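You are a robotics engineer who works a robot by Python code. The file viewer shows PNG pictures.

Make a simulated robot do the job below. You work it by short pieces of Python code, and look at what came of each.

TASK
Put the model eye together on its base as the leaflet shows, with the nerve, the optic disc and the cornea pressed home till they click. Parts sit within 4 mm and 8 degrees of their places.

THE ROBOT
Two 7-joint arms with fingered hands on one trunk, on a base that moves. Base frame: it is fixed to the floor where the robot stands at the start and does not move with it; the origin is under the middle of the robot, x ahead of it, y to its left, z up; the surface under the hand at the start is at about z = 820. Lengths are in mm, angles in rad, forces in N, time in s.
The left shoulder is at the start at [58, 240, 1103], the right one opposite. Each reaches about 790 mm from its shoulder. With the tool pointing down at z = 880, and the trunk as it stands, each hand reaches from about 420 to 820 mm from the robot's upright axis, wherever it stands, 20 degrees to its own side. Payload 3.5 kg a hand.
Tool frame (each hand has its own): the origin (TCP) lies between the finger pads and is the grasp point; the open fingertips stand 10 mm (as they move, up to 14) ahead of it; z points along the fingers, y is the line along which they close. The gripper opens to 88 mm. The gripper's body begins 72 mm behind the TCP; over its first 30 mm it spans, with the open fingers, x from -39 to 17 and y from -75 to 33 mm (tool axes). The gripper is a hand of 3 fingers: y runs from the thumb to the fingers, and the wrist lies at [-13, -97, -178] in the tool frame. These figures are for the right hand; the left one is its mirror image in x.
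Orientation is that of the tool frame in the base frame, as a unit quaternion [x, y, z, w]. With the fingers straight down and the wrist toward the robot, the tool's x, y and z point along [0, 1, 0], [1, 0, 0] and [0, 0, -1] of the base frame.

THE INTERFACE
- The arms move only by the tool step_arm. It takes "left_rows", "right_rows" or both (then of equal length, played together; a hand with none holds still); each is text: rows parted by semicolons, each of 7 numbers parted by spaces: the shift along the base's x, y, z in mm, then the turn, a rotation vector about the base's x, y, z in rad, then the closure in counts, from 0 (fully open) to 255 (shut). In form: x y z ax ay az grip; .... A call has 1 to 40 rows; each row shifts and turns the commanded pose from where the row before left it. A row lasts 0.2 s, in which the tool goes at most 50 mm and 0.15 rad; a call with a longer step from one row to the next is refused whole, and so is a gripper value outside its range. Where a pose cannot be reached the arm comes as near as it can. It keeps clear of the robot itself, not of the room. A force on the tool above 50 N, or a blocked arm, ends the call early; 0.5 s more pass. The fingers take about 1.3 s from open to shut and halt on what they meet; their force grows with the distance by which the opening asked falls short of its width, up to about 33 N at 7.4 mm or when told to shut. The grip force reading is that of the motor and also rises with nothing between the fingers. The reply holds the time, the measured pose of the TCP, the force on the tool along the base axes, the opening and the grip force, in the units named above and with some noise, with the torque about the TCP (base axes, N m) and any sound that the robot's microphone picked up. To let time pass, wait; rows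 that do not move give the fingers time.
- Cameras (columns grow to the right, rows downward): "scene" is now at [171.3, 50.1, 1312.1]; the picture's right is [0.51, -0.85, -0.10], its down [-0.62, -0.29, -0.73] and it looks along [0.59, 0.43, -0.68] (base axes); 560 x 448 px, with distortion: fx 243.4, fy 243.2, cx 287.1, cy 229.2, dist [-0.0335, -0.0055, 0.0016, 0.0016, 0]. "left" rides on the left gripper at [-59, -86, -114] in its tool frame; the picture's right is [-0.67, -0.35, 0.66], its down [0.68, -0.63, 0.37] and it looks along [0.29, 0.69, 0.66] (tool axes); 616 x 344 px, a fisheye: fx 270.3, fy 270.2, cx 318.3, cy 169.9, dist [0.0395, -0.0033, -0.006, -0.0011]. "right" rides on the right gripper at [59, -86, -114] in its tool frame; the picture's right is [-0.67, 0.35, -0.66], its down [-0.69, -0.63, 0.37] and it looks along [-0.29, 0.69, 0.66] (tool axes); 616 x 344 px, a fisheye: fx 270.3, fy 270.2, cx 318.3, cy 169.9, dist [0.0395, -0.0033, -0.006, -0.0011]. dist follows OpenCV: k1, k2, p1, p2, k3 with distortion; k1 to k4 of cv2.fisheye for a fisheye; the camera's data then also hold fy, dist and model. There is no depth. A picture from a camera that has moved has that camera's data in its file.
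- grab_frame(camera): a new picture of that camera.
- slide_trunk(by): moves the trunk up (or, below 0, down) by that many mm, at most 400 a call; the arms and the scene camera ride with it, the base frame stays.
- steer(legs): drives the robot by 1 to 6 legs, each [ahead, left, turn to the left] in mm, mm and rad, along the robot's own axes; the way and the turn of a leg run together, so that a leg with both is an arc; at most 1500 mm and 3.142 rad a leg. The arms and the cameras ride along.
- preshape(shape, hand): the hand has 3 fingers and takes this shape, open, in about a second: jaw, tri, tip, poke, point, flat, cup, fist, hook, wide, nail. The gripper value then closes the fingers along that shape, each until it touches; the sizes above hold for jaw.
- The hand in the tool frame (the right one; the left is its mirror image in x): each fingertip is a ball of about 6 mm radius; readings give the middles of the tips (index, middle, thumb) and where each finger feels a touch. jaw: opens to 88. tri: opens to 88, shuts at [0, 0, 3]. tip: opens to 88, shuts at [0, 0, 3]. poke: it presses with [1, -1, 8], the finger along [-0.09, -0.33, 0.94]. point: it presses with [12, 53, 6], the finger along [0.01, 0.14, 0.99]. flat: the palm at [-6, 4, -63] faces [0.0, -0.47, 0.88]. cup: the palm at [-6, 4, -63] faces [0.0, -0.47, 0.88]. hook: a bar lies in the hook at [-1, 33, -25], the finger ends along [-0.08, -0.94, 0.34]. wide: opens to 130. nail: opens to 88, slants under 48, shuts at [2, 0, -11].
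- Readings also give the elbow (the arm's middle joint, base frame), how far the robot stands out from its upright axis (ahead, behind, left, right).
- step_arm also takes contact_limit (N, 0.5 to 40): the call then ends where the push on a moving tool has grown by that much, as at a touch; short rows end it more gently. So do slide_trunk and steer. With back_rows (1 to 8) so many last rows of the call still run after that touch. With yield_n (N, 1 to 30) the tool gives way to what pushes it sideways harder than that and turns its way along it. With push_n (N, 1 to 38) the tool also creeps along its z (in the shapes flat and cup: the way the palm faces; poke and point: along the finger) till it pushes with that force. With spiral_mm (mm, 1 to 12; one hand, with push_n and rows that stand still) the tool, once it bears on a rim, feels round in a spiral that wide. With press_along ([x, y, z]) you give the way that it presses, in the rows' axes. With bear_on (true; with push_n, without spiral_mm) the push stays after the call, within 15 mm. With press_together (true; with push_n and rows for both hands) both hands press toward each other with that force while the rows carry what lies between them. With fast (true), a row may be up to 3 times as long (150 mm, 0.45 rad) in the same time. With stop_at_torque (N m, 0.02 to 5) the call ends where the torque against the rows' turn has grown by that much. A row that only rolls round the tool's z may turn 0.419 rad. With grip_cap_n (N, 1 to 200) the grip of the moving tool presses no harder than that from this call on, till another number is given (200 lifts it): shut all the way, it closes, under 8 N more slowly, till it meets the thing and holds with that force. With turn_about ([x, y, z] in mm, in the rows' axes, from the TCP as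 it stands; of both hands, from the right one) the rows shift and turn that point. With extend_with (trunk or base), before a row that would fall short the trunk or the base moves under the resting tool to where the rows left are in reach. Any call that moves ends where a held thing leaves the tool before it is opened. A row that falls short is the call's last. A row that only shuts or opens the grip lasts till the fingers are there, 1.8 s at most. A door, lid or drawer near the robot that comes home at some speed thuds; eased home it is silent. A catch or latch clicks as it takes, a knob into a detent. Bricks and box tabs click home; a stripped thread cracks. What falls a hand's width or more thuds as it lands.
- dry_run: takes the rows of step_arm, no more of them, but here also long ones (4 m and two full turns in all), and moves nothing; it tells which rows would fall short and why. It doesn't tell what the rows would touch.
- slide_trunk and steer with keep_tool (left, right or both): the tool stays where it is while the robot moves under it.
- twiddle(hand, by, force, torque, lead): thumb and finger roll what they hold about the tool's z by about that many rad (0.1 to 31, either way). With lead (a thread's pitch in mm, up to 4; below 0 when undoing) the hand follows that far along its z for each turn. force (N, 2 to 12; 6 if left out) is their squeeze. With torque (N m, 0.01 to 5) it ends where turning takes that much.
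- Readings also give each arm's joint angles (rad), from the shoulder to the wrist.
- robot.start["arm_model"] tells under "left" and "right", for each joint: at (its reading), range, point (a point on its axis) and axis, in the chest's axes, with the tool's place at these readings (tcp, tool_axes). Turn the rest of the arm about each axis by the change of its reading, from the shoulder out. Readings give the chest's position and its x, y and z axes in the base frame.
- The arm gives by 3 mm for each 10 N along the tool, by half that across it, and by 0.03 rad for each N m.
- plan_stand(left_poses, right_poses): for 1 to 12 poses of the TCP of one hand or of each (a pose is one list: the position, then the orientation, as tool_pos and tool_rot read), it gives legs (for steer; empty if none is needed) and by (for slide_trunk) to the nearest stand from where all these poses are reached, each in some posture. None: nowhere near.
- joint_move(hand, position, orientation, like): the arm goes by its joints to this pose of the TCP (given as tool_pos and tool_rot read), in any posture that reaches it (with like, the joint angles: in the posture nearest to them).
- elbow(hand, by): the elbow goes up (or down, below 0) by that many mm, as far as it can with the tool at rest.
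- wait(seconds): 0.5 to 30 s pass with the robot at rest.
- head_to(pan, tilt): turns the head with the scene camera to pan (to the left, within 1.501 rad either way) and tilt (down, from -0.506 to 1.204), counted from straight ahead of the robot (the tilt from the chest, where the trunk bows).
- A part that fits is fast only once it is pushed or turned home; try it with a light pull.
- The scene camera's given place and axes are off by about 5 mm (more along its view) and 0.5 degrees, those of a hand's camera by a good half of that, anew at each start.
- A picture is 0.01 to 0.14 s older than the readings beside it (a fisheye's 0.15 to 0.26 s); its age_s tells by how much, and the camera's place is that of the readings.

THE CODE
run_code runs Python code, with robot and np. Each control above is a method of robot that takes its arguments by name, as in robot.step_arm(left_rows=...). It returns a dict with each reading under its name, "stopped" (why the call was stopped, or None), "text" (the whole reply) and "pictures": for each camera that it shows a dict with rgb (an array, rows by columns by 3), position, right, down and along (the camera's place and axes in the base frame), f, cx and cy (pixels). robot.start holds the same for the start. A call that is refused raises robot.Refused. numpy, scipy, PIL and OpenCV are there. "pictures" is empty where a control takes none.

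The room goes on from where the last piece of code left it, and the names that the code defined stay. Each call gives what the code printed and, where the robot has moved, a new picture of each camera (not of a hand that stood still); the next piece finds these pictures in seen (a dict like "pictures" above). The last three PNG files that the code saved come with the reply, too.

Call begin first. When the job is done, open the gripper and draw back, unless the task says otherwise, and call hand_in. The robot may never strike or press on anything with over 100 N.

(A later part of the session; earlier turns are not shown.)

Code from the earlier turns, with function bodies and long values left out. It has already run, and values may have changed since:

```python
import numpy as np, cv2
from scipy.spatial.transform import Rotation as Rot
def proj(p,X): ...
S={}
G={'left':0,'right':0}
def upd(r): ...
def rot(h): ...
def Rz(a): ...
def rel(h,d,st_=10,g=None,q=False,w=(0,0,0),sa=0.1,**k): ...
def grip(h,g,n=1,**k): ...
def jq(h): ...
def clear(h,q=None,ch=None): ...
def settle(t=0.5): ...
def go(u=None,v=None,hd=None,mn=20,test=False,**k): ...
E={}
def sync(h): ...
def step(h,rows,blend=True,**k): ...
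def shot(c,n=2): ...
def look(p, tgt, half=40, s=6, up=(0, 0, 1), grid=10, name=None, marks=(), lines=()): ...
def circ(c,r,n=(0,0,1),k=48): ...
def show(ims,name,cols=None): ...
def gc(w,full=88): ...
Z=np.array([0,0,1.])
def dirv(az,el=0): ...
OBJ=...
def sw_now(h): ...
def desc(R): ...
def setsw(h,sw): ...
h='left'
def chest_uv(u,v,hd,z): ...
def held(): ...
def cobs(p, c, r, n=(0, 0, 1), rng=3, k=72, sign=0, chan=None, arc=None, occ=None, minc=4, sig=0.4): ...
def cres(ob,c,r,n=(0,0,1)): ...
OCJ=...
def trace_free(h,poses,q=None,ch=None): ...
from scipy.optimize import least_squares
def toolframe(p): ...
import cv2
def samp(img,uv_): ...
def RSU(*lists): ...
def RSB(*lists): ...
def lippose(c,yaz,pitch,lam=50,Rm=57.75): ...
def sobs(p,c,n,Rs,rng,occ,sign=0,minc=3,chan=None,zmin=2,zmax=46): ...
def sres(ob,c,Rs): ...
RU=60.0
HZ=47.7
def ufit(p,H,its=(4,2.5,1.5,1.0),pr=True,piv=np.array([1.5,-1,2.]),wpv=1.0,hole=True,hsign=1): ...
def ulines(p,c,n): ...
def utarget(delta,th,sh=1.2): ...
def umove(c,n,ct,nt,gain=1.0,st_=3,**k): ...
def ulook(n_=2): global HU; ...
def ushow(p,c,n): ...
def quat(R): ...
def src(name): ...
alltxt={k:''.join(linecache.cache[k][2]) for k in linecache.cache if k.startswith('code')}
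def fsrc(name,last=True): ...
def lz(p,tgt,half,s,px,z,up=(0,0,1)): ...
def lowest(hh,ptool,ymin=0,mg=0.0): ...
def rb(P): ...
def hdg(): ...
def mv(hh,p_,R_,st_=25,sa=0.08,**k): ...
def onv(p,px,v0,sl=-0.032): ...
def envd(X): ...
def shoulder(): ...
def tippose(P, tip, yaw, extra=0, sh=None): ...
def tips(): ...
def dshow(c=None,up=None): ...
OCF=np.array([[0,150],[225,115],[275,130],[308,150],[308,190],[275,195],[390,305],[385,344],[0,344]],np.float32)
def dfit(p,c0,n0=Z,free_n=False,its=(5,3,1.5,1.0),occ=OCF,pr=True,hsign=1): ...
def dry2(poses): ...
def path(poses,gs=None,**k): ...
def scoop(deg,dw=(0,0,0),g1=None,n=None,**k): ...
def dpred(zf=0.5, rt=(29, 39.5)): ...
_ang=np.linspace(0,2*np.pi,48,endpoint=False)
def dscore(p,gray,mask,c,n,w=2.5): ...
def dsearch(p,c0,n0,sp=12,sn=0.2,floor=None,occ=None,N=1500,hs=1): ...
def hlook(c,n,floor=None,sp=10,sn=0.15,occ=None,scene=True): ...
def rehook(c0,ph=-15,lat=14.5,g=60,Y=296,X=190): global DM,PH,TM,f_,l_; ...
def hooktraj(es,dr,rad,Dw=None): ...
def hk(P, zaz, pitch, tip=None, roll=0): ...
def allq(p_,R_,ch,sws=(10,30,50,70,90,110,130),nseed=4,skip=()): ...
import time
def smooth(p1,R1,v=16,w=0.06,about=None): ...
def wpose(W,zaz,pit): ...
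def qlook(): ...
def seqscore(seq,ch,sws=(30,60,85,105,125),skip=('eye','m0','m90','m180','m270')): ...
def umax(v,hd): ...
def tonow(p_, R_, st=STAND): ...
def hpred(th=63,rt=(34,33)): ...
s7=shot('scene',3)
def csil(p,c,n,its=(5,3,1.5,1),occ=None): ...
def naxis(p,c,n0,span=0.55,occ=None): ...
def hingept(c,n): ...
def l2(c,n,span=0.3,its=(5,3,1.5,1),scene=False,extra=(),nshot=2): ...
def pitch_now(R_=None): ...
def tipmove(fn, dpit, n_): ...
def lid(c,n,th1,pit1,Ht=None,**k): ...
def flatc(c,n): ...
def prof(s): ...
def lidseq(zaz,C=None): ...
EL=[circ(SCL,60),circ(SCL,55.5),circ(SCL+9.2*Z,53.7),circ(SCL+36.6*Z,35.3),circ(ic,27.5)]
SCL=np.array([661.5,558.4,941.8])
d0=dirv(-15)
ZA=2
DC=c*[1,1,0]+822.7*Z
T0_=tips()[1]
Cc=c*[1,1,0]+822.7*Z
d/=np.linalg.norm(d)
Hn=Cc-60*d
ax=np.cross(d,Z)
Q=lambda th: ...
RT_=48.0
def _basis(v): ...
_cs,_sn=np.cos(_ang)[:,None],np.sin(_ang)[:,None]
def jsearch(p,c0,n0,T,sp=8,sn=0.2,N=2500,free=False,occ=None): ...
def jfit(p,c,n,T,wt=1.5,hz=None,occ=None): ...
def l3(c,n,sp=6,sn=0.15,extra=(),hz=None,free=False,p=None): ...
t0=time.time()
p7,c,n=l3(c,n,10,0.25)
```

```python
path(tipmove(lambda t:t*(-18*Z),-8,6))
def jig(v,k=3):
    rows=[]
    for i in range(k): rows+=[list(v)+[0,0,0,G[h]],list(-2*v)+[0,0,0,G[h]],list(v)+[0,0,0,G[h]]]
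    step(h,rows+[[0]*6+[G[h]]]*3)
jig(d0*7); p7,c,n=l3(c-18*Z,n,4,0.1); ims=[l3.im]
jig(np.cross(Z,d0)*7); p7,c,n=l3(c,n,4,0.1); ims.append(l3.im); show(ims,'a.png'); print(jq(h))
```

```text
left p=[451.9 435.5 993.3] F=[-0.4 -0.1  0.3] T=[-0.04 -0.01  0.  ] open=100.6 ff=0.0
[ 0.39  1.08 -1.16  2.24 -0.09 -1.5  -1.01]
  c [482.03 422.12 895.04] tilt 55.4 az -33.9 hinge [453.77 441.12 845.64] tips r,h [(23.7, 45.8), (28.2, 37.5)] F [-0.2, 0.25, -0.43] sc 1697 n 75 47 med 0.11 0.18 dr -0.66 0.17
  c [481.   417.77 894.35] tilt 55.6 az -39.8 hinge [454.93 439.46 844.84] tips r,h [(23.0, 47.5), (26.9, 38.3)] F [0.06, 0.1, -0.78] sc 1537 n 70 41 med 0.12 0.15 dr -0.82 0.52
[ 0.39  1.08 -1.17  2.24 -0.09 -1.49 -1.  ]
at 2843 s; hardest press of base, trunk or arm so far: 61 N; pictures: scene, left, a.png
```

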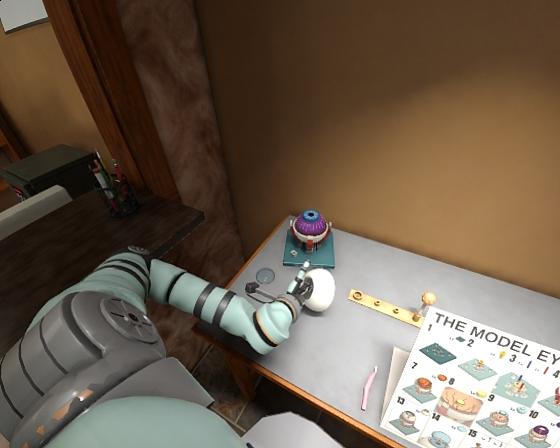

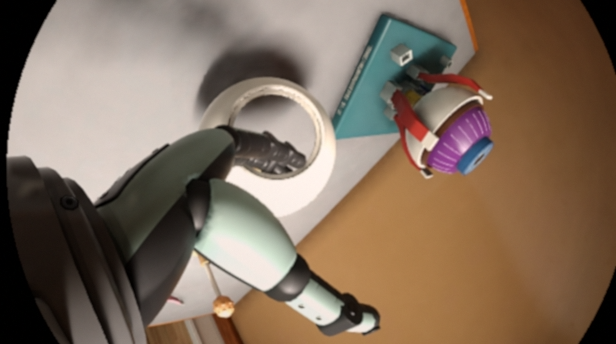

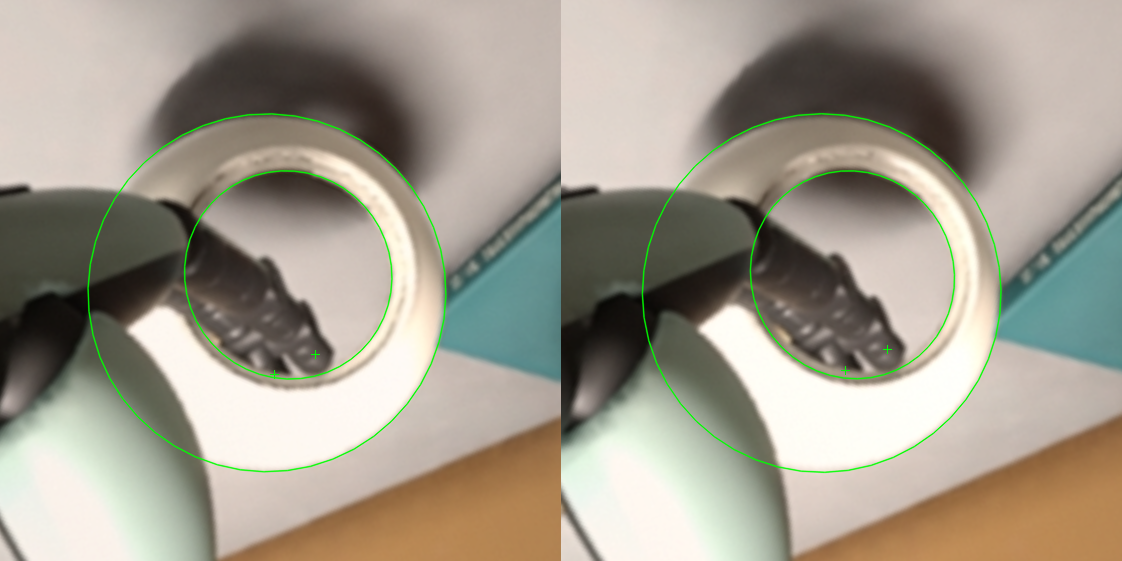

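```python
path(tipmove(lambda t:t*(-20*Z),12,7)); p7,c,n=l3(c-20*Z,n,4,0.12); ims=[l3.im]
dz=hingept(c,n)[2]-822.7+3; path(tipmove(lambda t:t*(-dz*Z+4*d0),0,3)); p7,c,n=l3(c-dz*Z,n,4,0.12); ims.append(l3.im)
lat=np.cross(Z,-n*[1,1,0]); lat/=np.linalg.norm(lat); path(tipmove(lambda t:t*(14*lat),0,6)); p7,c,n=l3(c+14*lat,n,5,0.2); ims.append(l3.im); show(ims,'a.png')
```

```text
left p=[462.8 436.4 974.7] F=[ 0.4  0.7 -0.8] T=[ 0.04 -0.01  0.01] open=101.8 ff=0.0
[ 0.47  1.1  -1.14  2.24  0.23 -1.46 -1.12]
  c [474.01 409.59 876.11] tilt 56.9 az -51.0 hinge [453.4  435.01 825.82] tips r,h [(22.9, 49.1), (25.9, 39.4)] F [0.38, 0.48, -1.04] sc 1066 n 56 38 med 0.21 0.16 dr -0.81 0.35
left p=[468.3 435.7 969.6] F=[ 0.  -0.2  0.6] T=[ 0.02  0.01 -0.04] open=100.2 ff=0.2
[ 0.48  1.09 -1.14  2.21  0.22 -1.44 -1.12]
  c [478.18 406.35 871.02] tilt 55.4 az -54.1 hinge [458.17 433.95 821.65] tips r,h [(21.4, 52.2), (24.3, 40.8)] F [-0.5, -0.14, 0.04] sc 1233 n 52 36 med 0.49 0.22 dr -0.12 1.19
left p=[479.5 444.7 968. ] F=[-0.6 -0.1  0.3] T=[0.01 0.   0.  ] open=100.6 ff=0.1
[ 0.5   1.1  -1.14  2.18  0.22 -1.39 -1.13]
  c [489.42 417.75 869.55] tilt 50.6 az -40.8 hinge [460.59 442.61 823.18] tips r,h [(24.4, 48.8), (24.9, 39.5)] F [0.42, -0.16, -0.3] sc 1397 n 65 35 med 0.11 0.13 dr -0.91 0.12
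at 2850 s; hardest press of base, trunk or arm so far: 61 N; pictures: scene, left, a.png
```

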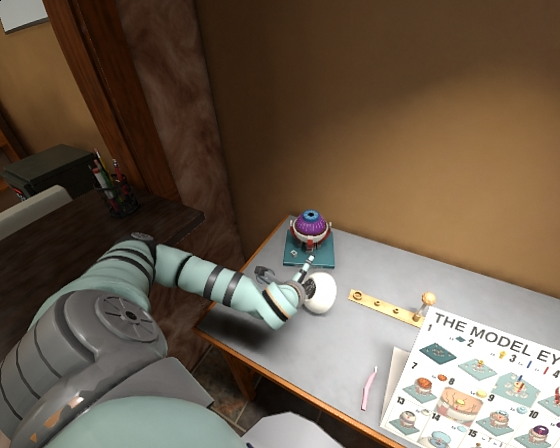

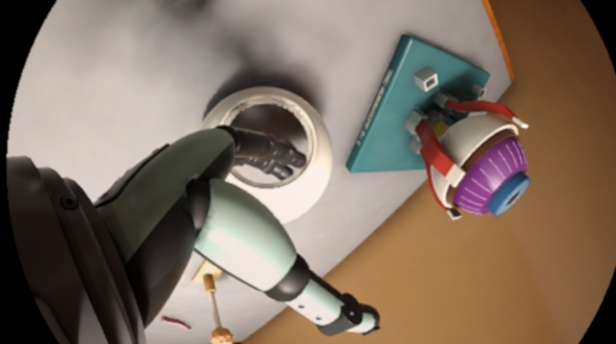

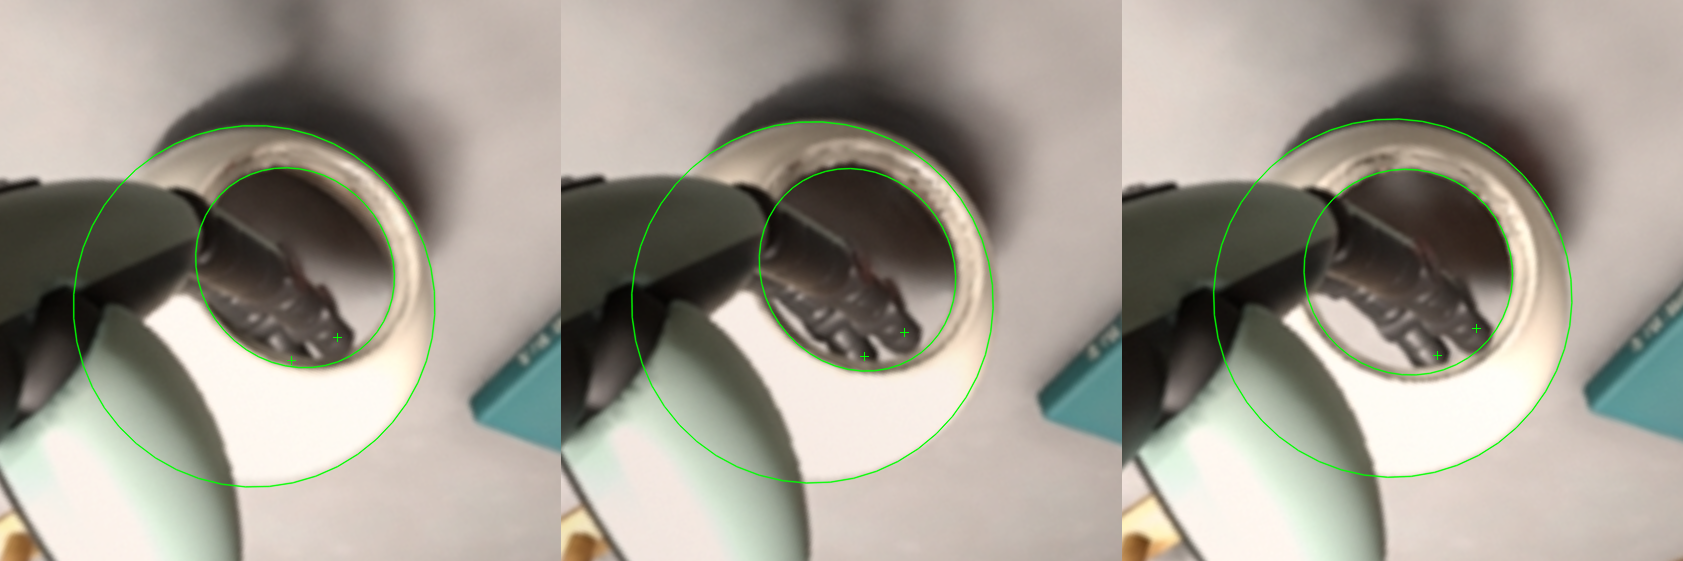

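```python
c,n=lid(c,n,6,-60); path(tipmove(lambda t:t*(-8*(tips()[1]-c)*[1,1,0]/np.linalg.norm((tips()[1]-c)[:2])),8,4))
rel(h,[0,0,45]); p7=shot('left',3); c0=c*[1,1,0]+822.7*Z; c,n,_=dsearch(p7,c0,Z,12,0.01,floor=822.7); c,n=dfit(p7,c,Z,its=(3,1.5,1)); show([look(p7,c+30*Z,85,3.3,up=rot(h)[:,1],lines=ulines(p7,c,n))],'a.png')
ks=sorted(alltxt,key=lambda x:int(x[4:]))
for k in ks:
    if 357<=int(k[4:])<=366: print('#',k); print('\n'.join(l[:260] for l in alltxt[k].split('\n') if not l.startswith(' ') and not l.startswith('def')))
```

```text
left p=[553.5 405.7 921. ] F=[-0.5 -0.3  0.9] T=[ 0.01 -0.01  0.  ] open=100.0 ff=0.0
[ 0.88  0.91 -1.17  1.72  1.18 -1.38 -1.58]
left p=[550.8 410.5 915.5] F=[ 0.3 -0.1  0. ] T=[-0.05  0.    0.  ] open=100.0 ff=0.1
[ 0.93  0.89 -1.17  1.64  1.39 -1.43 -1.68]
left p=[551.7 409.8 960.2] F=[-0.3 -0.4  0. ] T=[0.02 0.   0.02] open=100.0 ff=0.1
dome [515.75 406.77 820.67] uv [573.01 321.13 820.67] n [0. 0. 1.] 50 39 med 0.16 0.25
# code357
UC=np.array([335.8,548.0,822.7]); OBJ['sclera2']=([335.8,548],60,874)
gm(h,[600,490,1035],TR(-100,0),ch=3); 
if sw_now(h)<100: setsw(h,104); sync(h)
go(u=-50,v=198,mn=12); sync(h); print(pos(h),jq(h),sw_now(h))
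for az,pt,t in ((-150,25,[400,400,860]),(-160,30,[380,400,860]),(-140,30,[420,420,860]),(-170,35,[360,400,870])):
for az,pt,t in ((-150,25,[450,500,860]),(-170,25,[440,480,860]),(-170,35,[450,480,870])):

# code358
R=TR(-172,27); t=np.array([365,425,852.])
print(trace(h,[([420,420,950],TR(-135,8)),(t,R)],sw=112))
gm(h,[420,420,950],TR(-135,8),ch=3,g=gc(30))
if sw_now(h)<110: setsw(h,114); sync(h)
gm(h,t,R,ch=3); settle(); p=shot('left',4); UP=p
prof=[np.array([[*(UC[:2]+dirv(a)[:2]*r),822.7+z] for a in np.linspace(0,360,60)]) for r,z in ((35,49.7),(29.1,47.6),(60,0))]
show([look(p,UC+35*Z,62,8),look(p,UC+35*Z,62,8,lines=prof)],'a.png')

# code359
c,_,_=cfit(PV[:3]+[UP],[335.8,548,870.3],29.1,free='xyz',sign=1,k=90,its=(2,1.2)); 
for yaz in (-170,-150,-130,-110,-90):
ch=chest_uv(36,198,-30,1126)
for yaz in (-130,-110,-90,-70):

# code360
UC=np.array([336.0,548.0,822.7])
gm(h,[420,440,960],TR(-130,0),ch=3); go(u=-112,v=196,mn=12); sync(h); print(pos(h),jq(h),sw_now(h))
t,R=lippose(UC,-120,-35,lam=50); di=dirv(-120)
print(trace(h,[(t+8*di+45*Z,R),(t+8*di,R),(t,R),lippose(UC,-120,-50)],sw=120))

# code361
gm(h,t+5*di+45*Z,R,ch=3,g=gc(20)); grip(h,gc(20),2); settle(); print(S['left_fingertips'])
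pU=shot('left',3); c,_,_=cfit([pU],UC+47.7*Z,29.1,free='xy',sign=1,k=90,its=(2,1.2),occ=OCJ); UC[:2]=c[:2]
t,R=lippose(UC,-120,-35,lam=50)
gm(h,t+5*di+18*Z,R,contact_limit=4); settle(); d=t+5*di-pos(h); r=rel(h,d,st_=2.5,contact_limit=3.5)
if not r['stopped']: r=rel(h,-5*di,st_=1.7,contact_limit=3.5)
settle(); print(S['left_mean force'],pos(h)-t)
p=shot('left',3); s=shot('scene',3)
show([look(pU,UC+40*Z,70,4,up=di,lines=[circ(c,29.1)]),look(p,UC+40*Z,70,4,up=di,lines=[circ(c,29.1)]),look(s,UC+45*Z,70,4)],'a.png')

# code362
grip(h,gc(10),2,grip_cap_n=15)
t2,R2=lippose(UC,-120,-43,lam=49); gm(h,t2,R2,contact_limit=4,sa=0.04)
grip(h,255,4); settle(); print(S['left_touch'],S['left_fingertips'],S['left_mean force'],S['left_opening'])
pU0=shot('left',3)
rel(h,(0,0,10),st_=2.5); settle(2); print(S['left_touch'],S['left_mean force'])
p=shot('left',3); s=shot('scene',3)
show([hv(pU0,75,3.7,(0,30,-10)),hv(p,75,3.7,(0,30,-10)),look(s,UC+45*Z,75,3.7)],'a.png')

# code363
OCU=np.array([[0,100],[225,120],[262,148],[295,172],[312,184],[330,196],[332,222],[344,226],[344,248],[305,262],[285,278],[245,272],[190,240],[140,344],[0,344]],np.float32)
RU=60.0; HZ=47.7
DPV,ZPV=57.7,43.5
T0,Rt=toolframe(pU0); HU0=(Rt.T@(UC-T0),Rt.T@Z); HU0,c,n=ufit(pU0,HU0,wpv=0.01); HU0,c,n=ufit(pU0,HU0,wpv=1.0)
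HU,c,n=ufit(p,HU0); HU,c,n=ufit(p,HU); a_=hv(p,75,3.7,(0,30,-10),lines=ulines(p,c,n))
rel(h,(0,0,5),q=True); r=step(h,shake); settle(8); p=shot('left',3); HU,c,n=ufit(p,HU); HU,c,n=ufit(p,HU); print(S['left_touch'],S['left_mean force'])
show([a_,hv(p,75,3.7,(0,30,-10),lines=ulines(p,c,n))],'a.png')

# code364
grip(h,255,3,grip_cap_n=26); p=shot('left',2); HU,c,n=ufit(p,HU)
rel(h,(0,0,15),st_=3); settle(2); p=shot('left',2); HU,c,n=ufit(p,HU); HU,c,n=ufit(p,HU); print(S['left_touch'],S['left_mean force'])
r=step(h,shake); settle(8); p=shot('left',3); HU,c,n=ufit(p,HU); HU,c,n=ufit(p,HU); print(S['left_touch'],S['left_mean force'],S['left_fingertips'])
show([hv(p,75,3.7,(0,30,-10),lines=ulines(p,c,n)),look(shot('scene',2),c+30*Z,75,3.7)],'a.png')

# code365
OBJ.pop('sclera2',None); DPV,ZPV=59.0,45.0
R=TR(-115,-40)
gm(h,pos(h)+np.array([15,-15,70]),R,ch=4,q=True); print(jq(h),sw_now(h))
if sw_now(h)>116: setsw(h,113); sync(h)
gm(h,[440,520,1060],TR(-105,-40),ch=4); print(S['left_touch'])
if sw_now(h)>110: setsw(h,106); sync(h)
p=shot('left',2); HU,c,n=ufit(p,HU); HU,c,n=ufit(p,HU)
go(u=36,v=200,mn=14); sync(h); held(); print(pos(h),jq(h),sw_now(h))
p=shot('left',2); HU,c,n=ufit(p,HU); HU,c,n=ufit(p,HU)
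show([hv(p,90,3.2,(0,30,-10),lines=ulines(p,c,n)),look(shot('scene',2),c,100,2.9)],'a.png')

# code366
SC0=np.array([662.8,559.1,941.8])
if sw_now(h)<100: setsw(h,104); sync(h)
p,c,n=ulook()
ct,nt=utarget(68,7); umove(c,n,ct,nt,st_=12,contact_limit=None) if False else umove(c,n,ct,nt,st_=12)
p,c,n=ulook(); print(jq(h),S['left_touch']); ushow(p,c,n)
at 2858 s; hardest press of base, trunk or arm so far: 61 N; pictures: scene, left, a.png
```

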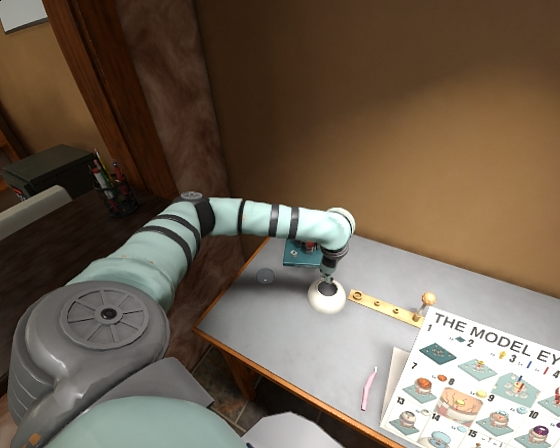

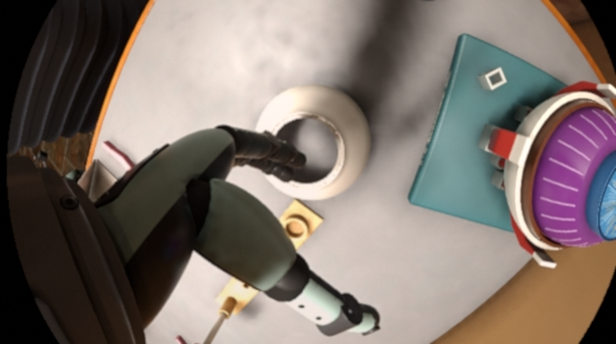

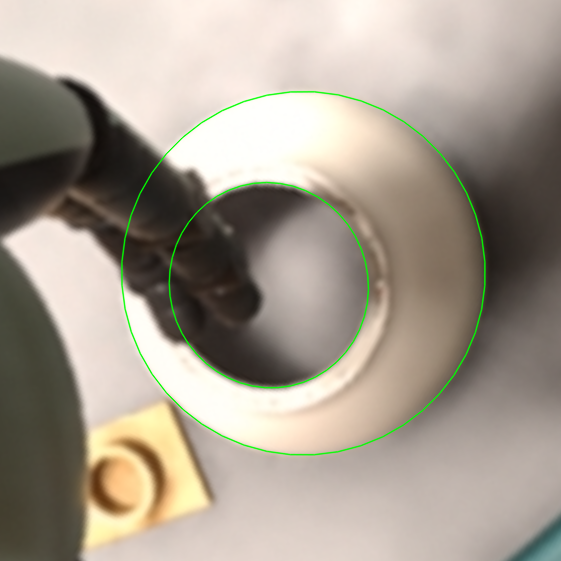

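```python
DC=np.array([c[0],c[1],822.7]); OBJ.pop('dome',None)
TJ=np.array([2.0,29,3]); 
def lidseq2(zaz,C=None):
    C=SCL if C is None else C; d=dirv(zaz)
    return [hk(C+d*x+z*Z,zaz,pit,TJ) for x,z,pit in ((-70,160,-88),(-45,98,-88),(4,76,-68),(24,56,-50),(10,57,-48),(0,110,-48))]
for st_ in ((51,187,-11.1),(40,180,-22),(38,220,-30)):
  for cz in (1230,1272):
    print(st_,cz,seqscore(lidseq2(-12),chest_uv(*st_,cz),sws=(70,95,115)))
def pinchpose(C,zaz,r,hh,pit): return hk(C+r*dirv(zaz)+hh*Z,zaz,pit,np.array([1.5,0,3]))
print(trace_free(h,[pinchpose(DC,-12,36,90,-40),pinchpose(DC,-12,44,37,-40),pinchpose(DC,-12,-30,130,-95)]))
```

```text
(51, 187, -11.1) 1230 [(79, 95, array([ 0.64,  1.6 , -0.59,  1.9 , -2.12,  0.78,  0.31]), array([ 1.46,  1.04, -1.29,  0.93, -1.97,  1.64, -0.47]), (0.61, ('ledge', 81))), (72, 115, array([ 1.77,  1.71, -1.95,  1.92, -2.07,  0.43,  0.63]), array([ 1.66,  1.05, -1.74,  0.94, -1.57,  1.44, -0.43]), (0.56, ('ledge', 134)))]
(51, 187, -11.1) 1272 [(67, 95, array([ 0.63,  1.52, -0.7 ,  1.84, -2.21,  0.72,  0.36]), array([ 1.37,  0.95, -1.28,  0.83, -1.96,  1.56, -0.49]), (0.52, ('bwall', 99))), (53, 115, array([ 1.41,  1.63, -1.7 ,  1.86, -2.24,  0.4 ,  0.77]), array([ 1.54,  0.96, -1.71,  0.83, -1.56,  1.38, -0.45]), (0.41, ('ledge', 134)))]
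(40, 180, -22) 1230 [(76, 95, array([-0.4 ,  1.62,  0.41,  1.92, -2.06,  0.77,  0.25]), array([ 1.26,  1.37, -1.14,  1.14, -1.98,  1.64, -0.42]), (0.59, ('ledge', 114))), (42, 95, array([-0.4 ,  1.62,  0.4 ,  1.92,  1.48, -0.77, -2.49]), array([ 1.26,  1.37, -1.14,  1.14,  2.15, -1.64, -2.58]), (0.32, ('bwall', 99)))]
(40, 180, -22) 1272 [(74, 95, array([-0.21,  1.57,  0.11,  1.89, -2.17,  0.7 ,  0.31]), array([ 1.16,  1.28, -1.13,  1.07, -1.98,  1.56, -0.41]), (0.57, ('ledge', 100))), (56, 115, array([-0.2 ,  1.85, -0.12,  1.89, -2.13,  0.4 ,  0.66]), array([ 1.46,  1.31, -1.69,  1.07, -1.59,  1.32, -0.36]), (0.43, ('ledge', 134)))]
(38, 220, -30) 1230 [(45, 95, array([-0.8 ,  1.52,  0.77,  2.04,  1.35, -0.81, -2.31]), array([ 1.03,  1.53, -0.94,  1.32,  2.13, -1.64, -2.44]), (0.35, ('ledge', 117))), (45, 95, array([-0.8 ,  1.52,  0.77,  2.04, -2.21,  0.81,  0.41]), array([ 1.03,  1.53, -0.94,  1.32, -2.  ,  1.64, -0.29]), (0.35, ('ledge', 117)))]
(38, 220, -30) 1272 [(53, 95, array([-0.61,  1.51,  0.47,  2.01,  1.2 , -0.76, -2.27]), array([ 0.95,  1.45, -0.94,  1.26,  2.05, -1.56, -2.49]), (0.41, ('bwall', 99))), (49, 95, array([-0.61,  1.51,  0.47,  2.01, -2.34,  0.76,  0.48]), array([ 0.95,  1.45, -0.94,  1.26, -2.01,  1.56, -0.27]), (0.38, ('ledge', 100)))]
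(array([ 0.31,  1.04, -0.94,  2.09,  0.05, -0.98, -1.52]), (0.42, 4), ('ledge', -2), np.float64(0.00011803250256504151))
at 2858 s; hardest press of base, trunk or arm so far: 61 N; pictures: none, as the robot has not moved
```

```python
rel(h,[0,0,40]); upd(robot.preshape(shape='jaw',hand=h)); G[h]=0; step(h,[[0]*6+[gc(30)]])
go(u=38,v=175,mn=15); go(hd=-22); sync(h); ZA=-12; d0=dirv(ZA)
def chk(poses):
    q,mm,cc,e=trace_free(h,poses)
    if mm[0]<0.2 or cc[1]<20 or e>0.01: raise Exception('chk %s %s %s'%(q,mm,cc))
    return q,mm,cc
tp=pinchpose(DC,ZA,36,95,-40); print(chk([tp])); mv(h,*tp); setsw(h,100); sync(h)
p7=shot('left',3); c,n=dfit(p7,DC,Z,its=(4,2.5,1.5,1),occ=OCJ); 
v_=c-p7['position']; DC=c+v_*(822.7-c[2])/v_[2]; print(DC)
mv(h,*pinchpose(DC,ZA,36,43,-40),st_=6,contact_limit=4); mv(h,*pinchpose(DC,ZA,43.5,37.5,-40),st_=3,contact_limit=4); settle()
p7=shot('left',3); print(S['left_mean force'],(tips()-DC)@Rz(ZA),clear(h)['ledge']); show([look(p7,DC+35*Z,85,4,up=rot(h)[:,1],lines=ulines(p7,DC,Z),marks=tips()),look(shot('scene',2),DC+35*Z,85,4)],'a.png')
```

```text
left p=[ 550.9  409.  1000.8] F=[0.  0.  0.5] T=[ 0.01  0.02 -0.01] open=100.0 ff=0.2
way [ 38.   175.   -11.12] {'col': 30}
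at [ 39.4  174.69 -11.  ]
way [ 39.4  174.69 -22.  ] {'col': 25}
at [ 38.82 175.49 -21.89]
(array([ 0.86,  1.13, -1.12,  1.64,  1.71, -1.47, -2.01]), (0.74, 4), ('eye', 86))
left p=[545.  401.8 918.3] F=[ 0.5 -0.8  0. ] T=[ 0.   -0.01 -0.02] open=30.9 ff=0.0
[ 0.86  1.15 -1.13  1.68  1.7  -1.46 -1.98]
elbow 19 None sw 99 [ 0.94  1.18 -1.24  1.68  1.73 -1.39 -2.  ] ('eye', 91)
dome [515.08 406.9  819.67] uv [572.37 321.36 819.67] n [0. 0. 1.] 38 26 med 0.17 0.23
[515.52 407.63 822.7 ]
left p=[552.1 401.9 868.1] F=[-0.3  0.3 -0.6] T=[-0.02  0.01  0.  ] open=30.9 ff=0.1
[ 0.87  1.07 -1.25  1.54  1.63 -1.3  -2.07]
left p=[555.9 400.1 862.5] F=[ 0.5 -0.2  0.3] T=[-0.02  0.02  0.01] open=30.9 ff=0.0
[ 0.87  1.05 -1.25  1.51  1.63 -1.3  -2.09]
[0.04, -0.3, -0.43] [[27.68  5.76 24.52]
 [26.22 -8.34 24.35]
 [58.86  1.39 51.91]] 136
at 2873 s; hardest press of base, trunk or arm so far: 61 N; pictures: scene, right, left, a.png
```

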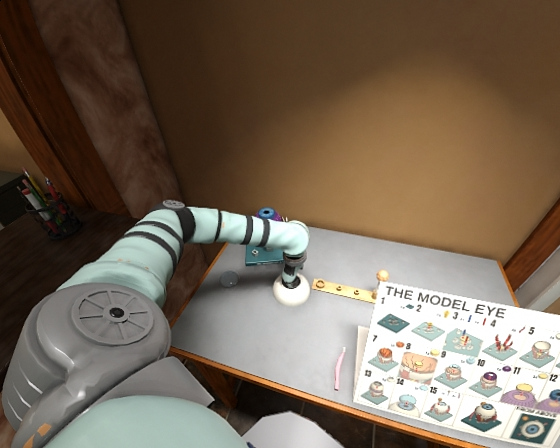

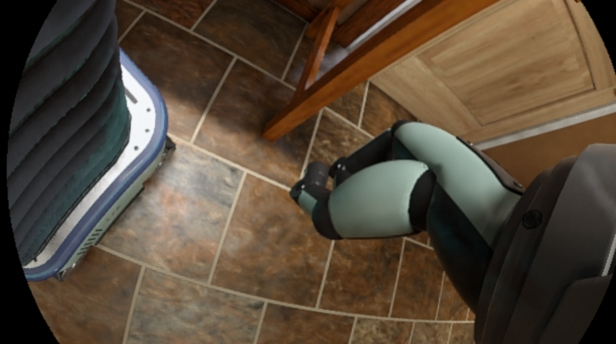

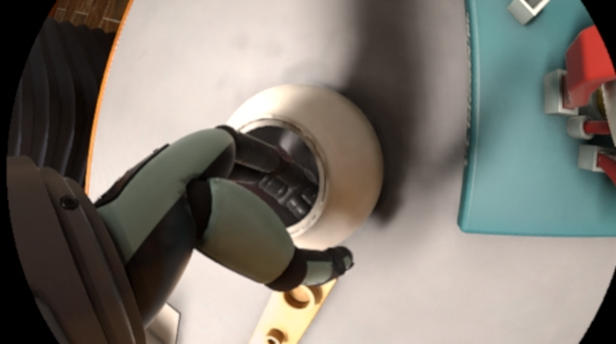

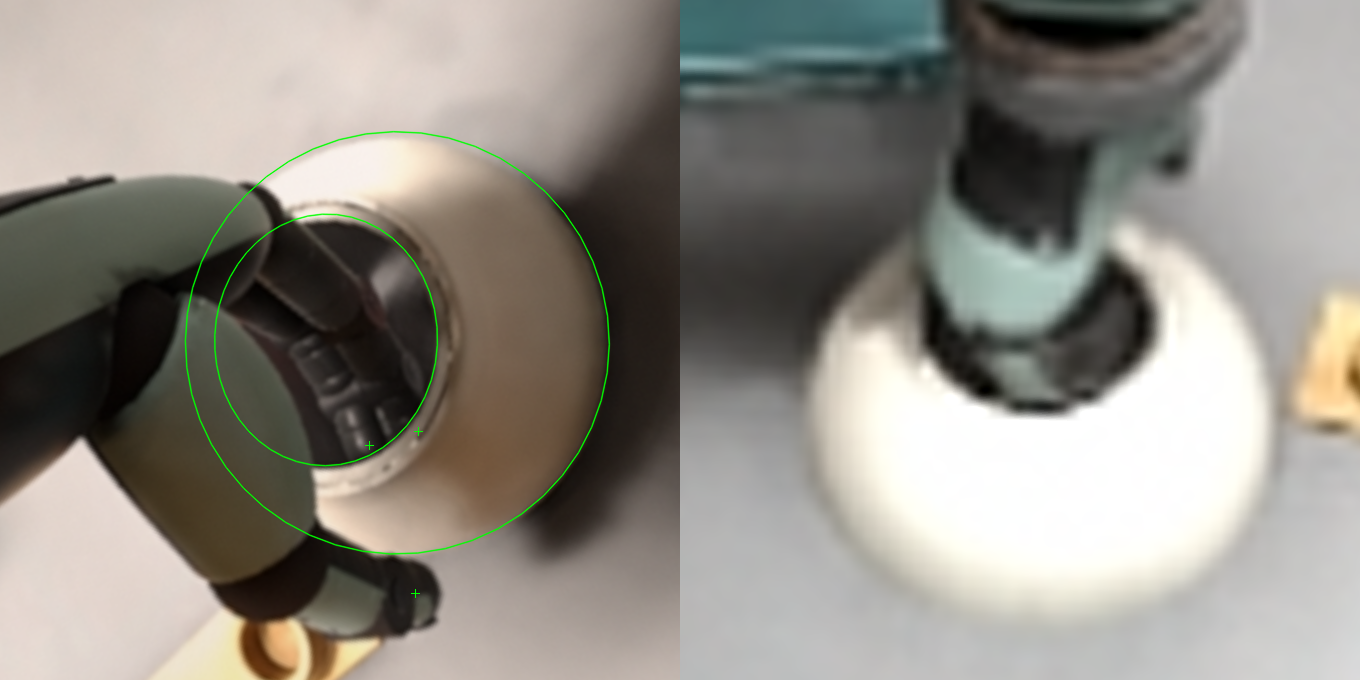

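```python
rel(h,1.5*d0,q=True); grip(h,255,1,grip_cap_n=7); settle(); print(S['left_touch'],S['left_fingertips'],S['left_mean force'])
TM=np.array([1.5,0,3.]); T0_=E[h][0]+E[h][1]@TM; Hn=DC+1.5*d0-60*d0; ax=np.cross(d0,Z); Q=lambda th:Rot.from_rotvec(ax*np.radians(th)).as_matrix()
P=tipmove(lambda t:Hn+Q(55*t)@(T0_-Hn)-T0_+d0*10*t+Z*2*t,-55,22); print(chk(P[::4])); path(P)
path(smooth(E[h][0]+22*Z,E[h][1],v=6)); settle(); print(S['left_touch'],S['left_mean force'],S['left_opening'])
c=Hn+Q(55)@(60*d0)+d0*10+24*Z; n=Q(55)@Z
OCP=np.array([[0,150],[225,115],[262,145],[300,170],[335,200],[346,226],[346,250],[305,264],[285,280],[245,274],[190,242],[140,344],[0,344]],np.float32); OCF0=OCF; OCF=OCP
p7,c,n=l3(c,n,6,0.2); show([l3.im,look(shot('scene',2),c+25*n,85,3.3)],'a.png')
```

```text
left p=[558.3 400.9 862.5] F=[-0.3  0.2  0.1] T=[ 0.03 -0.01 -0.01] open=0.4 ff=7.0
[[-5.9, 0.3, 3.1], [10.5, 0.4, 2.9], [0.2, -4.1, 3.7]] [[-5.0, 4.4, 3.5], [8.9, 3.6, 3.8], [0.0, -8.7, 1.9]] [-0.62, 0.43, -0.1]
(array([ 0.18,  1.22, -0.95,  2.08, -0.1 , -0.98, -1.22]), (0.43, 4), ('ledge', 34))
left p=[492.5 415.3 933. ] F=[ 0.  -0.1 -1.1] T=[0.01 0.01 0.03] open=0.9 ff=7.4
[ 0.17  1.22 -0.95  2.1  -0.12 -1.   -1.2 ]
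left p=[493.7 413.9 952.5] F=[ 0.  -0.7 -0.7] T=[-0.04  0.   -0.01] open=0.9 ff=6.6
[ 0.18  1.27 -0.93  2.17 -0.05 -1.03 -1.21]
[[-5.7, 0.9, 2.3], [9.7, -0.2, 3.3], [-0.2, -4.2, 2.7]] [-0.07, -0.09, -0.54] 0.9
  c [507.8  406.84 903.71] tilt 61.2 az -18.2 hinge [480.31 415.86 851.15] tips r,h [(34.1, 31.8), (35.2, 31.1)] F [0.13, -0.05, -0.8] sc 1034 n 47 30 med 0.10 0.24 dr -1.50 0.48
at 2884 s; hardest press of base, trunk or arm so far: 61 N; pictures: scene, left, a.png
```

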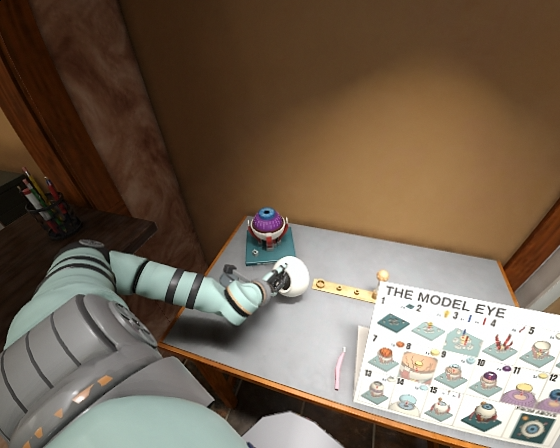

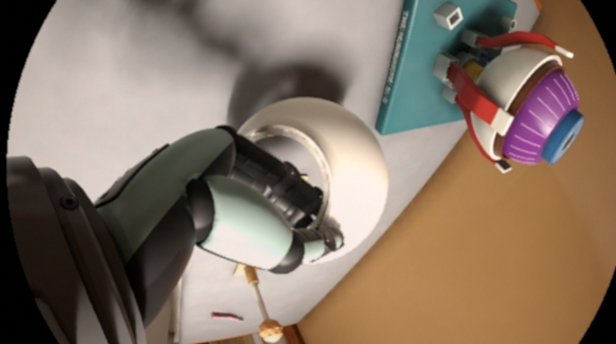

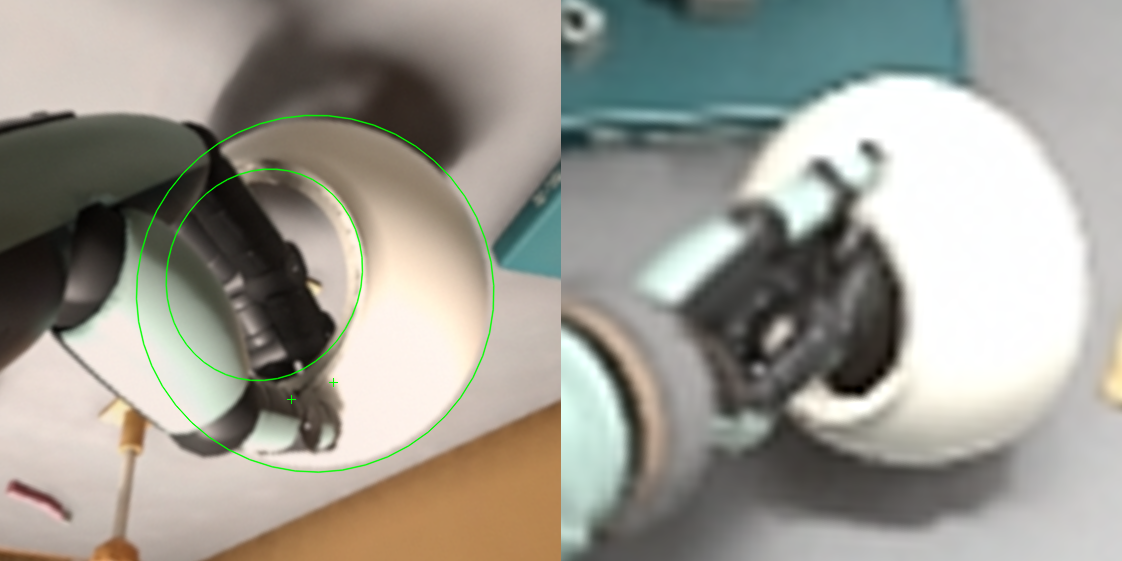

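```python
path(smooth(E[h][0]+18*Z,E[h][1],v=6)); t0=tips()[1]
for w in (8,16,24,32,40): step(h,[[0]*6+[gc(w)]])
settle(1.0); print(S['left_fingertips'],S['left_mean force']); OCF=np.array([[0,150],[225,115],[262,135],[300,160],[322,180],[322,205],[300,215],[340,240],[362,255],[358,290],[300,300],[245,280],[190,242],[140,344],[0,344]],np.float32)
RT_=49.0; p7,c,n=l3(c+18*Z+tips()[1]-t0,n,7,0.2); show([l3.im,look(shot('scene',2),c+25*n,85,3.3)],'a.png')
```

```text
left p=[493.7 416.9 971.6] F=[-0.5 -0.1 -0.4] T=[-0.02 -0.01 -0.02] open=0.1 ff=6.7
[ 0.19  1.32 -0.91  2.22  0.01 -1.06 -1.22]
[[-5.5, 26.5, 3.0], [9.6, 26.7, 2.3], [0.4, -27.3, 1.5]] [0.15, -0.04, -0.85]
  c [515.71 406.61 902.91] tilt 58.8 az -20.0 hinge [486.48 417.26 851.6 ] tips r,h [(28.5, 37.5), (31.4, 36.4)] F [0.05, -0.05, -0.74] sc 1021 n 46 23 med 0.21 0.51 dr -0.52 -0.00
at 2895 s; hardest press of base, trunk or arm so far: 61 N; pictures: scene, left, a.png
```

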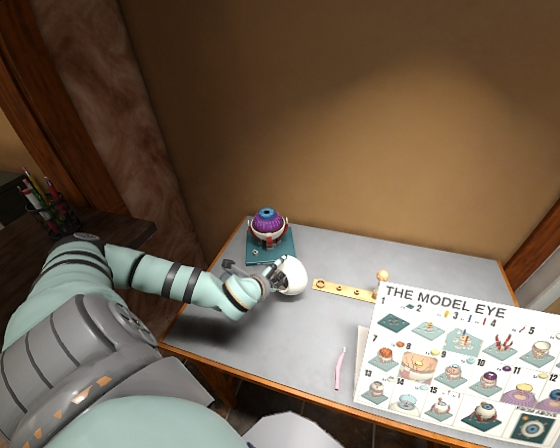

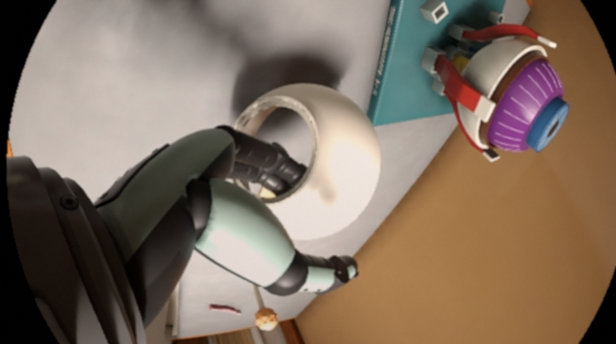

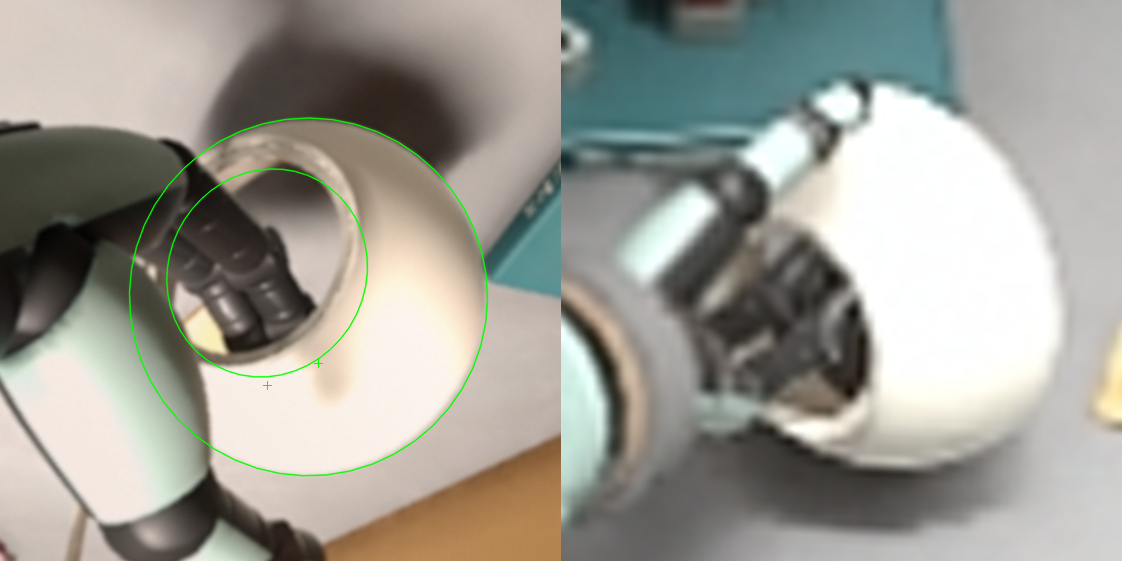

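```python
def naxis2(p,c,n0,span=0.4,st=0.025):
    img=cv2.GaussianBlur(p['rgb'].astype(np.float32),(0,0),0.6); mask=np.ones((344,616),np.uint8); cv2.fillPoly(mask,[OCF.astype(np.int32)],0)
    e1,e2=_basis(n0); A=np.arange(-span,span+.001,st); Ns=(n0+A[:,None,None]*e1+A[None,:,None]*e2).reshape(-1,3); Ns/=np.linalg.norm(Ns,axis=1)[:,None]
    a=np.cross(Ns,e2); a/=np.linalg.norm(a,axis=1)[:,None]; b=np.cross(Ns,a); Ee=_cs[None]*a[:,None]+_sn[None]*b[:,None]
    Y=[];M=None
    for k in (-3.6,-1.2,1.2):
        U=proj(p,c+HZ*Ns[:,None]+(29.1+k)*Ee); Y.append(cv2.remap(img,U[...,0].astype(np.float32),U[...,1].astype(np.float32),cv2.INTER_LINEAR))
        if k==-1.2: M=mask[np.clip(U[...,1].astype(int),0,343),np.clip(U[...,0].astype(int),0,615)]
    D=lambda u,v:np.minimum(np.linalg.norm(u-v,axis=2),60); white=np.clip((Y[2].min(2)-90)/60,0,1)*np.clip((60-np.ptp(Y[2],axis=2))/15,0,1)
    s_=((D(Y[2],Y[1])*white-0.6*D(Y[1],Y[0]))*M).sum(1); i=np.argmax(s_); return Ns[i],s_[i]
def l3(c,n,sp=6,sn=0.15,extra=(),hz=None,free=False,p=None,span=0.35):
    p=shot('left',2) if p is None else p; T0,Rt=toolframe(p); T=T0+Rt@np.array(S['left_fingertips'][1]); n0=n.copy(); c,n,s_=jsearch(p,c,n,T,sp,sn,N=1500,free=free); c,n=jfit(p,c,n,T,0 if free else 1.0,None)
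    n,s2=naxis2(p,c,n0,span); c,n=jfit(p,c,n,T,0 if free else 1.0,hz)
    t_=tips()[:2]; print('  c',c,'tilt %.1f az %.1f'%(np.degrees(np.arccos(n[2])),np.degrees(np.arctan2(-n[1],-n[0]))),'hinge',hingept(c,n),'tips r,h',[(round(float(np.linalg.norm(np.cross(t-c,n))),1),round(float((t-c)@n),1)) for t in t_],'F',S['left_mean force'],'sc %.0f %.0f'%(s_,s2),jfit.txt)
    l3.im=look(p,c+30*n,85,3.3,up=rot(h)[:,1],lines=ulines(p,c,n)+list(extra),marks=t_)
    return p,c,n
p7,c,n=l3(c,n,3,0.1); ims=[l3.im]
jig(d0*7); jig(np.cross(Z,d0)*7); settle(3); p7,c,n=l3(c,n,3,0.1); ims.append(l3.im)
settle(15); p7,c,n=l3(c,n,3,0.1); ims.append(l3.im); show(ims,'a.png')
```

```text
c [513.96 410.03 901.67] tilt 67.7 az -19.8 hinge [492.56 417.73 846.14] tips r,h [(35.0, 31.9), (37.3, 30.2)] F [0.35, 0.36, -0.72] sc 1027 529 n 37 38 med 0.15 0.14 dr -1.56 -1.64
  c [507.61 407.63 899.01] tilt 67.3 az -28.4 hinge [487.23 418.67 843.67] tips r,h [(39.0, 28.9), (40.6, 25.6)] F [0.13, 0.37, -0.88] sc 1056 705 n 43 37 med 0.16 0.08 dr -0.46 -0.90
  c [504.66 408.91 898.54] tilt 62.2 az -28.5 hinge [480.05 422.29 845.48] tips r,h [(38.2, 29.6), (40.0, 26.4)] F [0.22, 0.04, -1.19] sc 1271 728 n 45 42 med 0.10 0.21 dr -1.18 0.62
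at 2921 s; hardest press of base, trunk or arm so far: 61 N; pictures: scene, a.png
```

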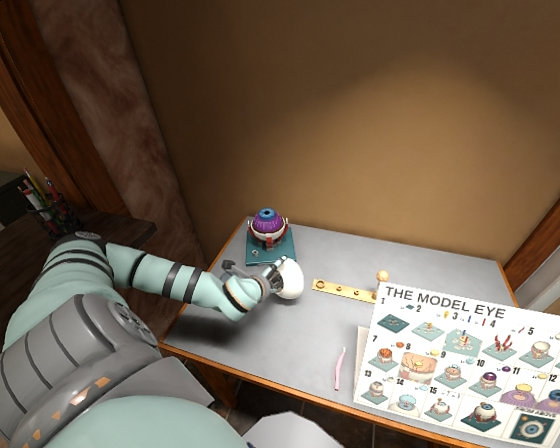

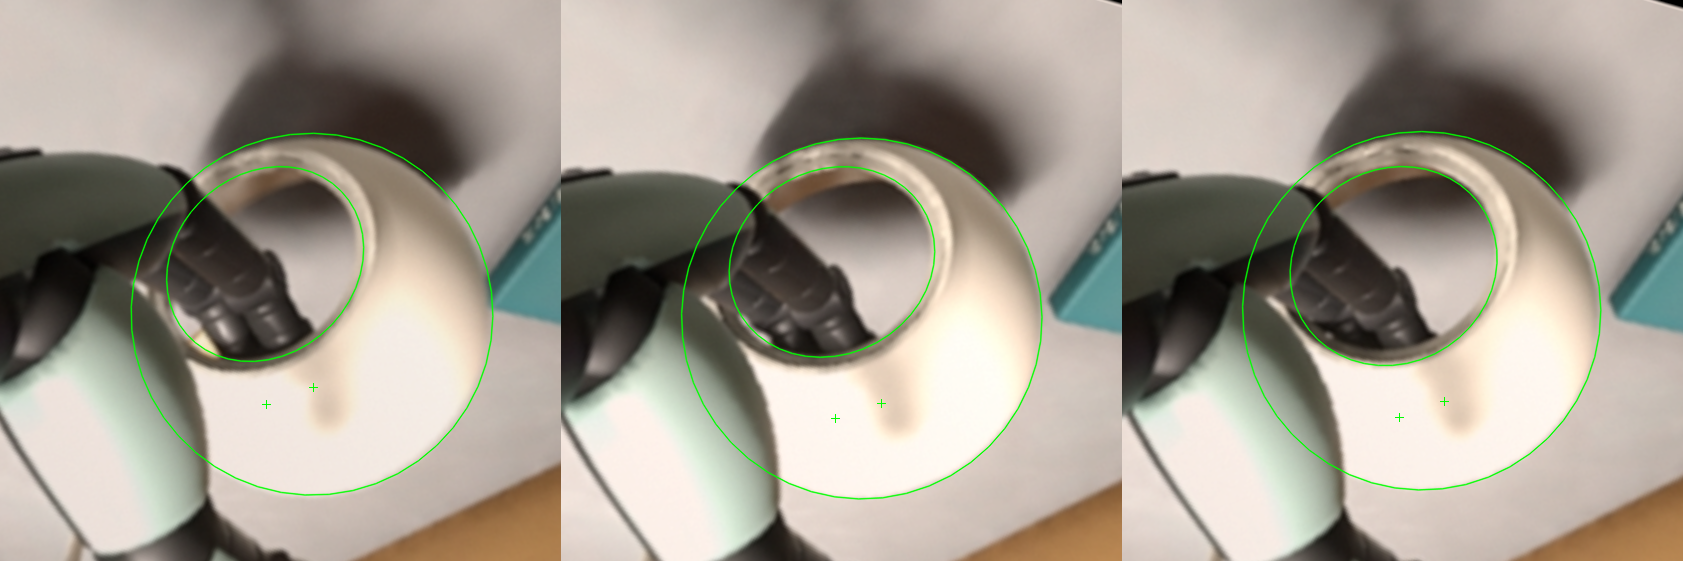

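```python
TM=np.array(S['left_fingertips'][1]); d0=dirv(-15.3); l0=np.cross(Z,d0)
def nrm(th,az=-15.3): return Z*np.cos(np.radians(th))-dirv(az)*np.sin(np.radians(th))
def place(c,n,Ht,az=None,v=10,w=0.04):
    # shift (and yaw) the hand so that the dome's low edge goes to Ht
    a,B=E[h]; Hn=hingept(c,n); dyaw=0 if az is None else az-np.degrees(np.arctan2(-n[1],-n[0])); Rw=Rz(dyaw); P=smooth(Ht+Rw@(a-Hn),Rw@B,v=v,w=w); chk(P[::3]+P[-1:]); path(P); return Ht+Rw@(c-Hn),Rw@n
n=nrm(66,-28.5); c=np.array([506.5,408,899.])
c,n=place(c,n,hingept(c,n)*[1,1,0]+985*Z+[10,10,0],v=12)
print(sw_now(h)); 
c,n=place(c,n,SCL-85*d0+35*Z,az=-15.3,v=12); setsw(h,100); sync(h); settle(1.5)
EL=[circ(SCL,60),circ(SCL+9.2*Z,53.7),circ(SCL+47.8*Z,27.5)]
p7,c,n=l3(c,n,4,0.1,extra=EL,span=0.25); s7=shot('scene',3)
show([l3.im,look(s7,SCL-40*d0+50*Z,100,2.805,lines=[circ(c,60,n),circ(c+50.6*n,35,n)]+EL)],'a.png'); print((hingept(c,n)-SCL)@Rz(-15.3),jq(h),desc(rot(h)))
```

```text
Traceback (most recent call last):
  File "code449", line 7, in <module>
    c,n=place(c,n,hingept(c,n)*[1,1,0]+985*Z+[10,10,0],v=12)
        ~~~~~^^^^^^^^^^^^^^^^^^^^^^^^^^^^^^^^^^^^^^^^^^^^^^^
  File "code449", line 5, in place
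    a,B=E[h]; Hn=hingept(c,n); dyaw=0 if az is None else az-np.degrees(np.arctan2(-n[1],-n[0])); Rw=Rz(dyaw); P=smooth(Ht+Rw@(a-Hn),Rw@B,v=v,w=w); chk(P[::3]+P[-1:]); path(P); return Ht+Rw@(c-Hn),Rw@n
                                                                                                                                                   ~~~^^^^^^^^^^^^^^^
  File "code445", line 5, in chk
    if mm[0]<0.2 or cc[1]<20 or e>0.01: raise Exception('chk %s %s %s'%(q,mm,cc))
                                        ^^^^^^^^^^^^^^^^^^^^^^^^^^^^^^^^^^^^^^^^^
Exception: chk [ 0.38  1.69 -0.77  2.46  0.45 -1.06 -1.23] (0.05, 4) ('ledge', 55)
at 2921 s; hardest press of base, trunk or arm so far: 61 N; pictures: none, as the robot has not moved
```

```python
c,n=place(c,n,np.array([535,435,930.]),v=12)
c,n=place(c,n,np.array([555,480,985.]),v=12); print(sw_now(h))
c,n=place(c,n,SCL-85*d0+38*Z,az=-15.3,v=12); setsw(h,100); sync(h); settle(1.5)
EL=[circ(SCL,60),circ(SCL+9.2*Z,53.7),circ(SCL+47.8*Z,27.5)]
p7,c,n=l3(c,n,4,0.1,extra=EL,span=0.25); s7=shot('scene',3)
show([l3.im,look(s7,SCL-40*d0+50*Z,100,2.805,lines=[circ(c,60,n),circ(c+50.6*n,35,n)]+EL)],'a.png'); print((hingept(c,n)-SCL)@Rz(-15.3),jq(h),desc(rot(h)))
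```

```text
left p=[ 542.7  430.1 1057.3] F=[ 0.3  0.1 -0.6] T=[0.01 0.   0.  ] open=40.1 ff=0.0
[ 0.4   1.52 -0.86  2.26  0.33 -0.98 -1.31]
left p=[ 563.2  474.9 1113.2] F=[-0.2  0.1 -0.8] T=[-0.01 -0.03  0.02] open=40.2 ff=0.0
[ 0.45  1.75 -0.82  2.22  0.44 -0.73 -1.38]
111.74156232527007
left p=[ 587.4  578.1 1107.4] F=[ 0.4  0.4 -0.2] T=[ 0.   -0.01 -0.02] open=40.1 ff=0.1
[ 0.38  1.82 -0.83  2.04  0.41 -0.66 -1.25]
elbow -68 None sw 99 [-0.12  1.56 -0.15  2.    0.66 -0.77 -1.68] ('ledge', 130)
  c [ 599.79  575.58 1034.36] tilt 65.7 az -16.6 hinge [576.08 582.63 979.7 ] tips r,h [(40.3, 27.8), (41.9, 24.1)] F [-0.25, -0.04, -0.57] sc 1254 431 n 46 46 med 0.10 0.19 dr -1.19 -0.93
[-88.79   0.84  37.9 ] [-0.12  1.56 -0.15  2.    0.65 -0.77 -1.68] y az -1 z az 1 el 5
at 2933 s; hardest press of base, trunk or arm so far: 61 N; pictures: scene, left, a.png
```

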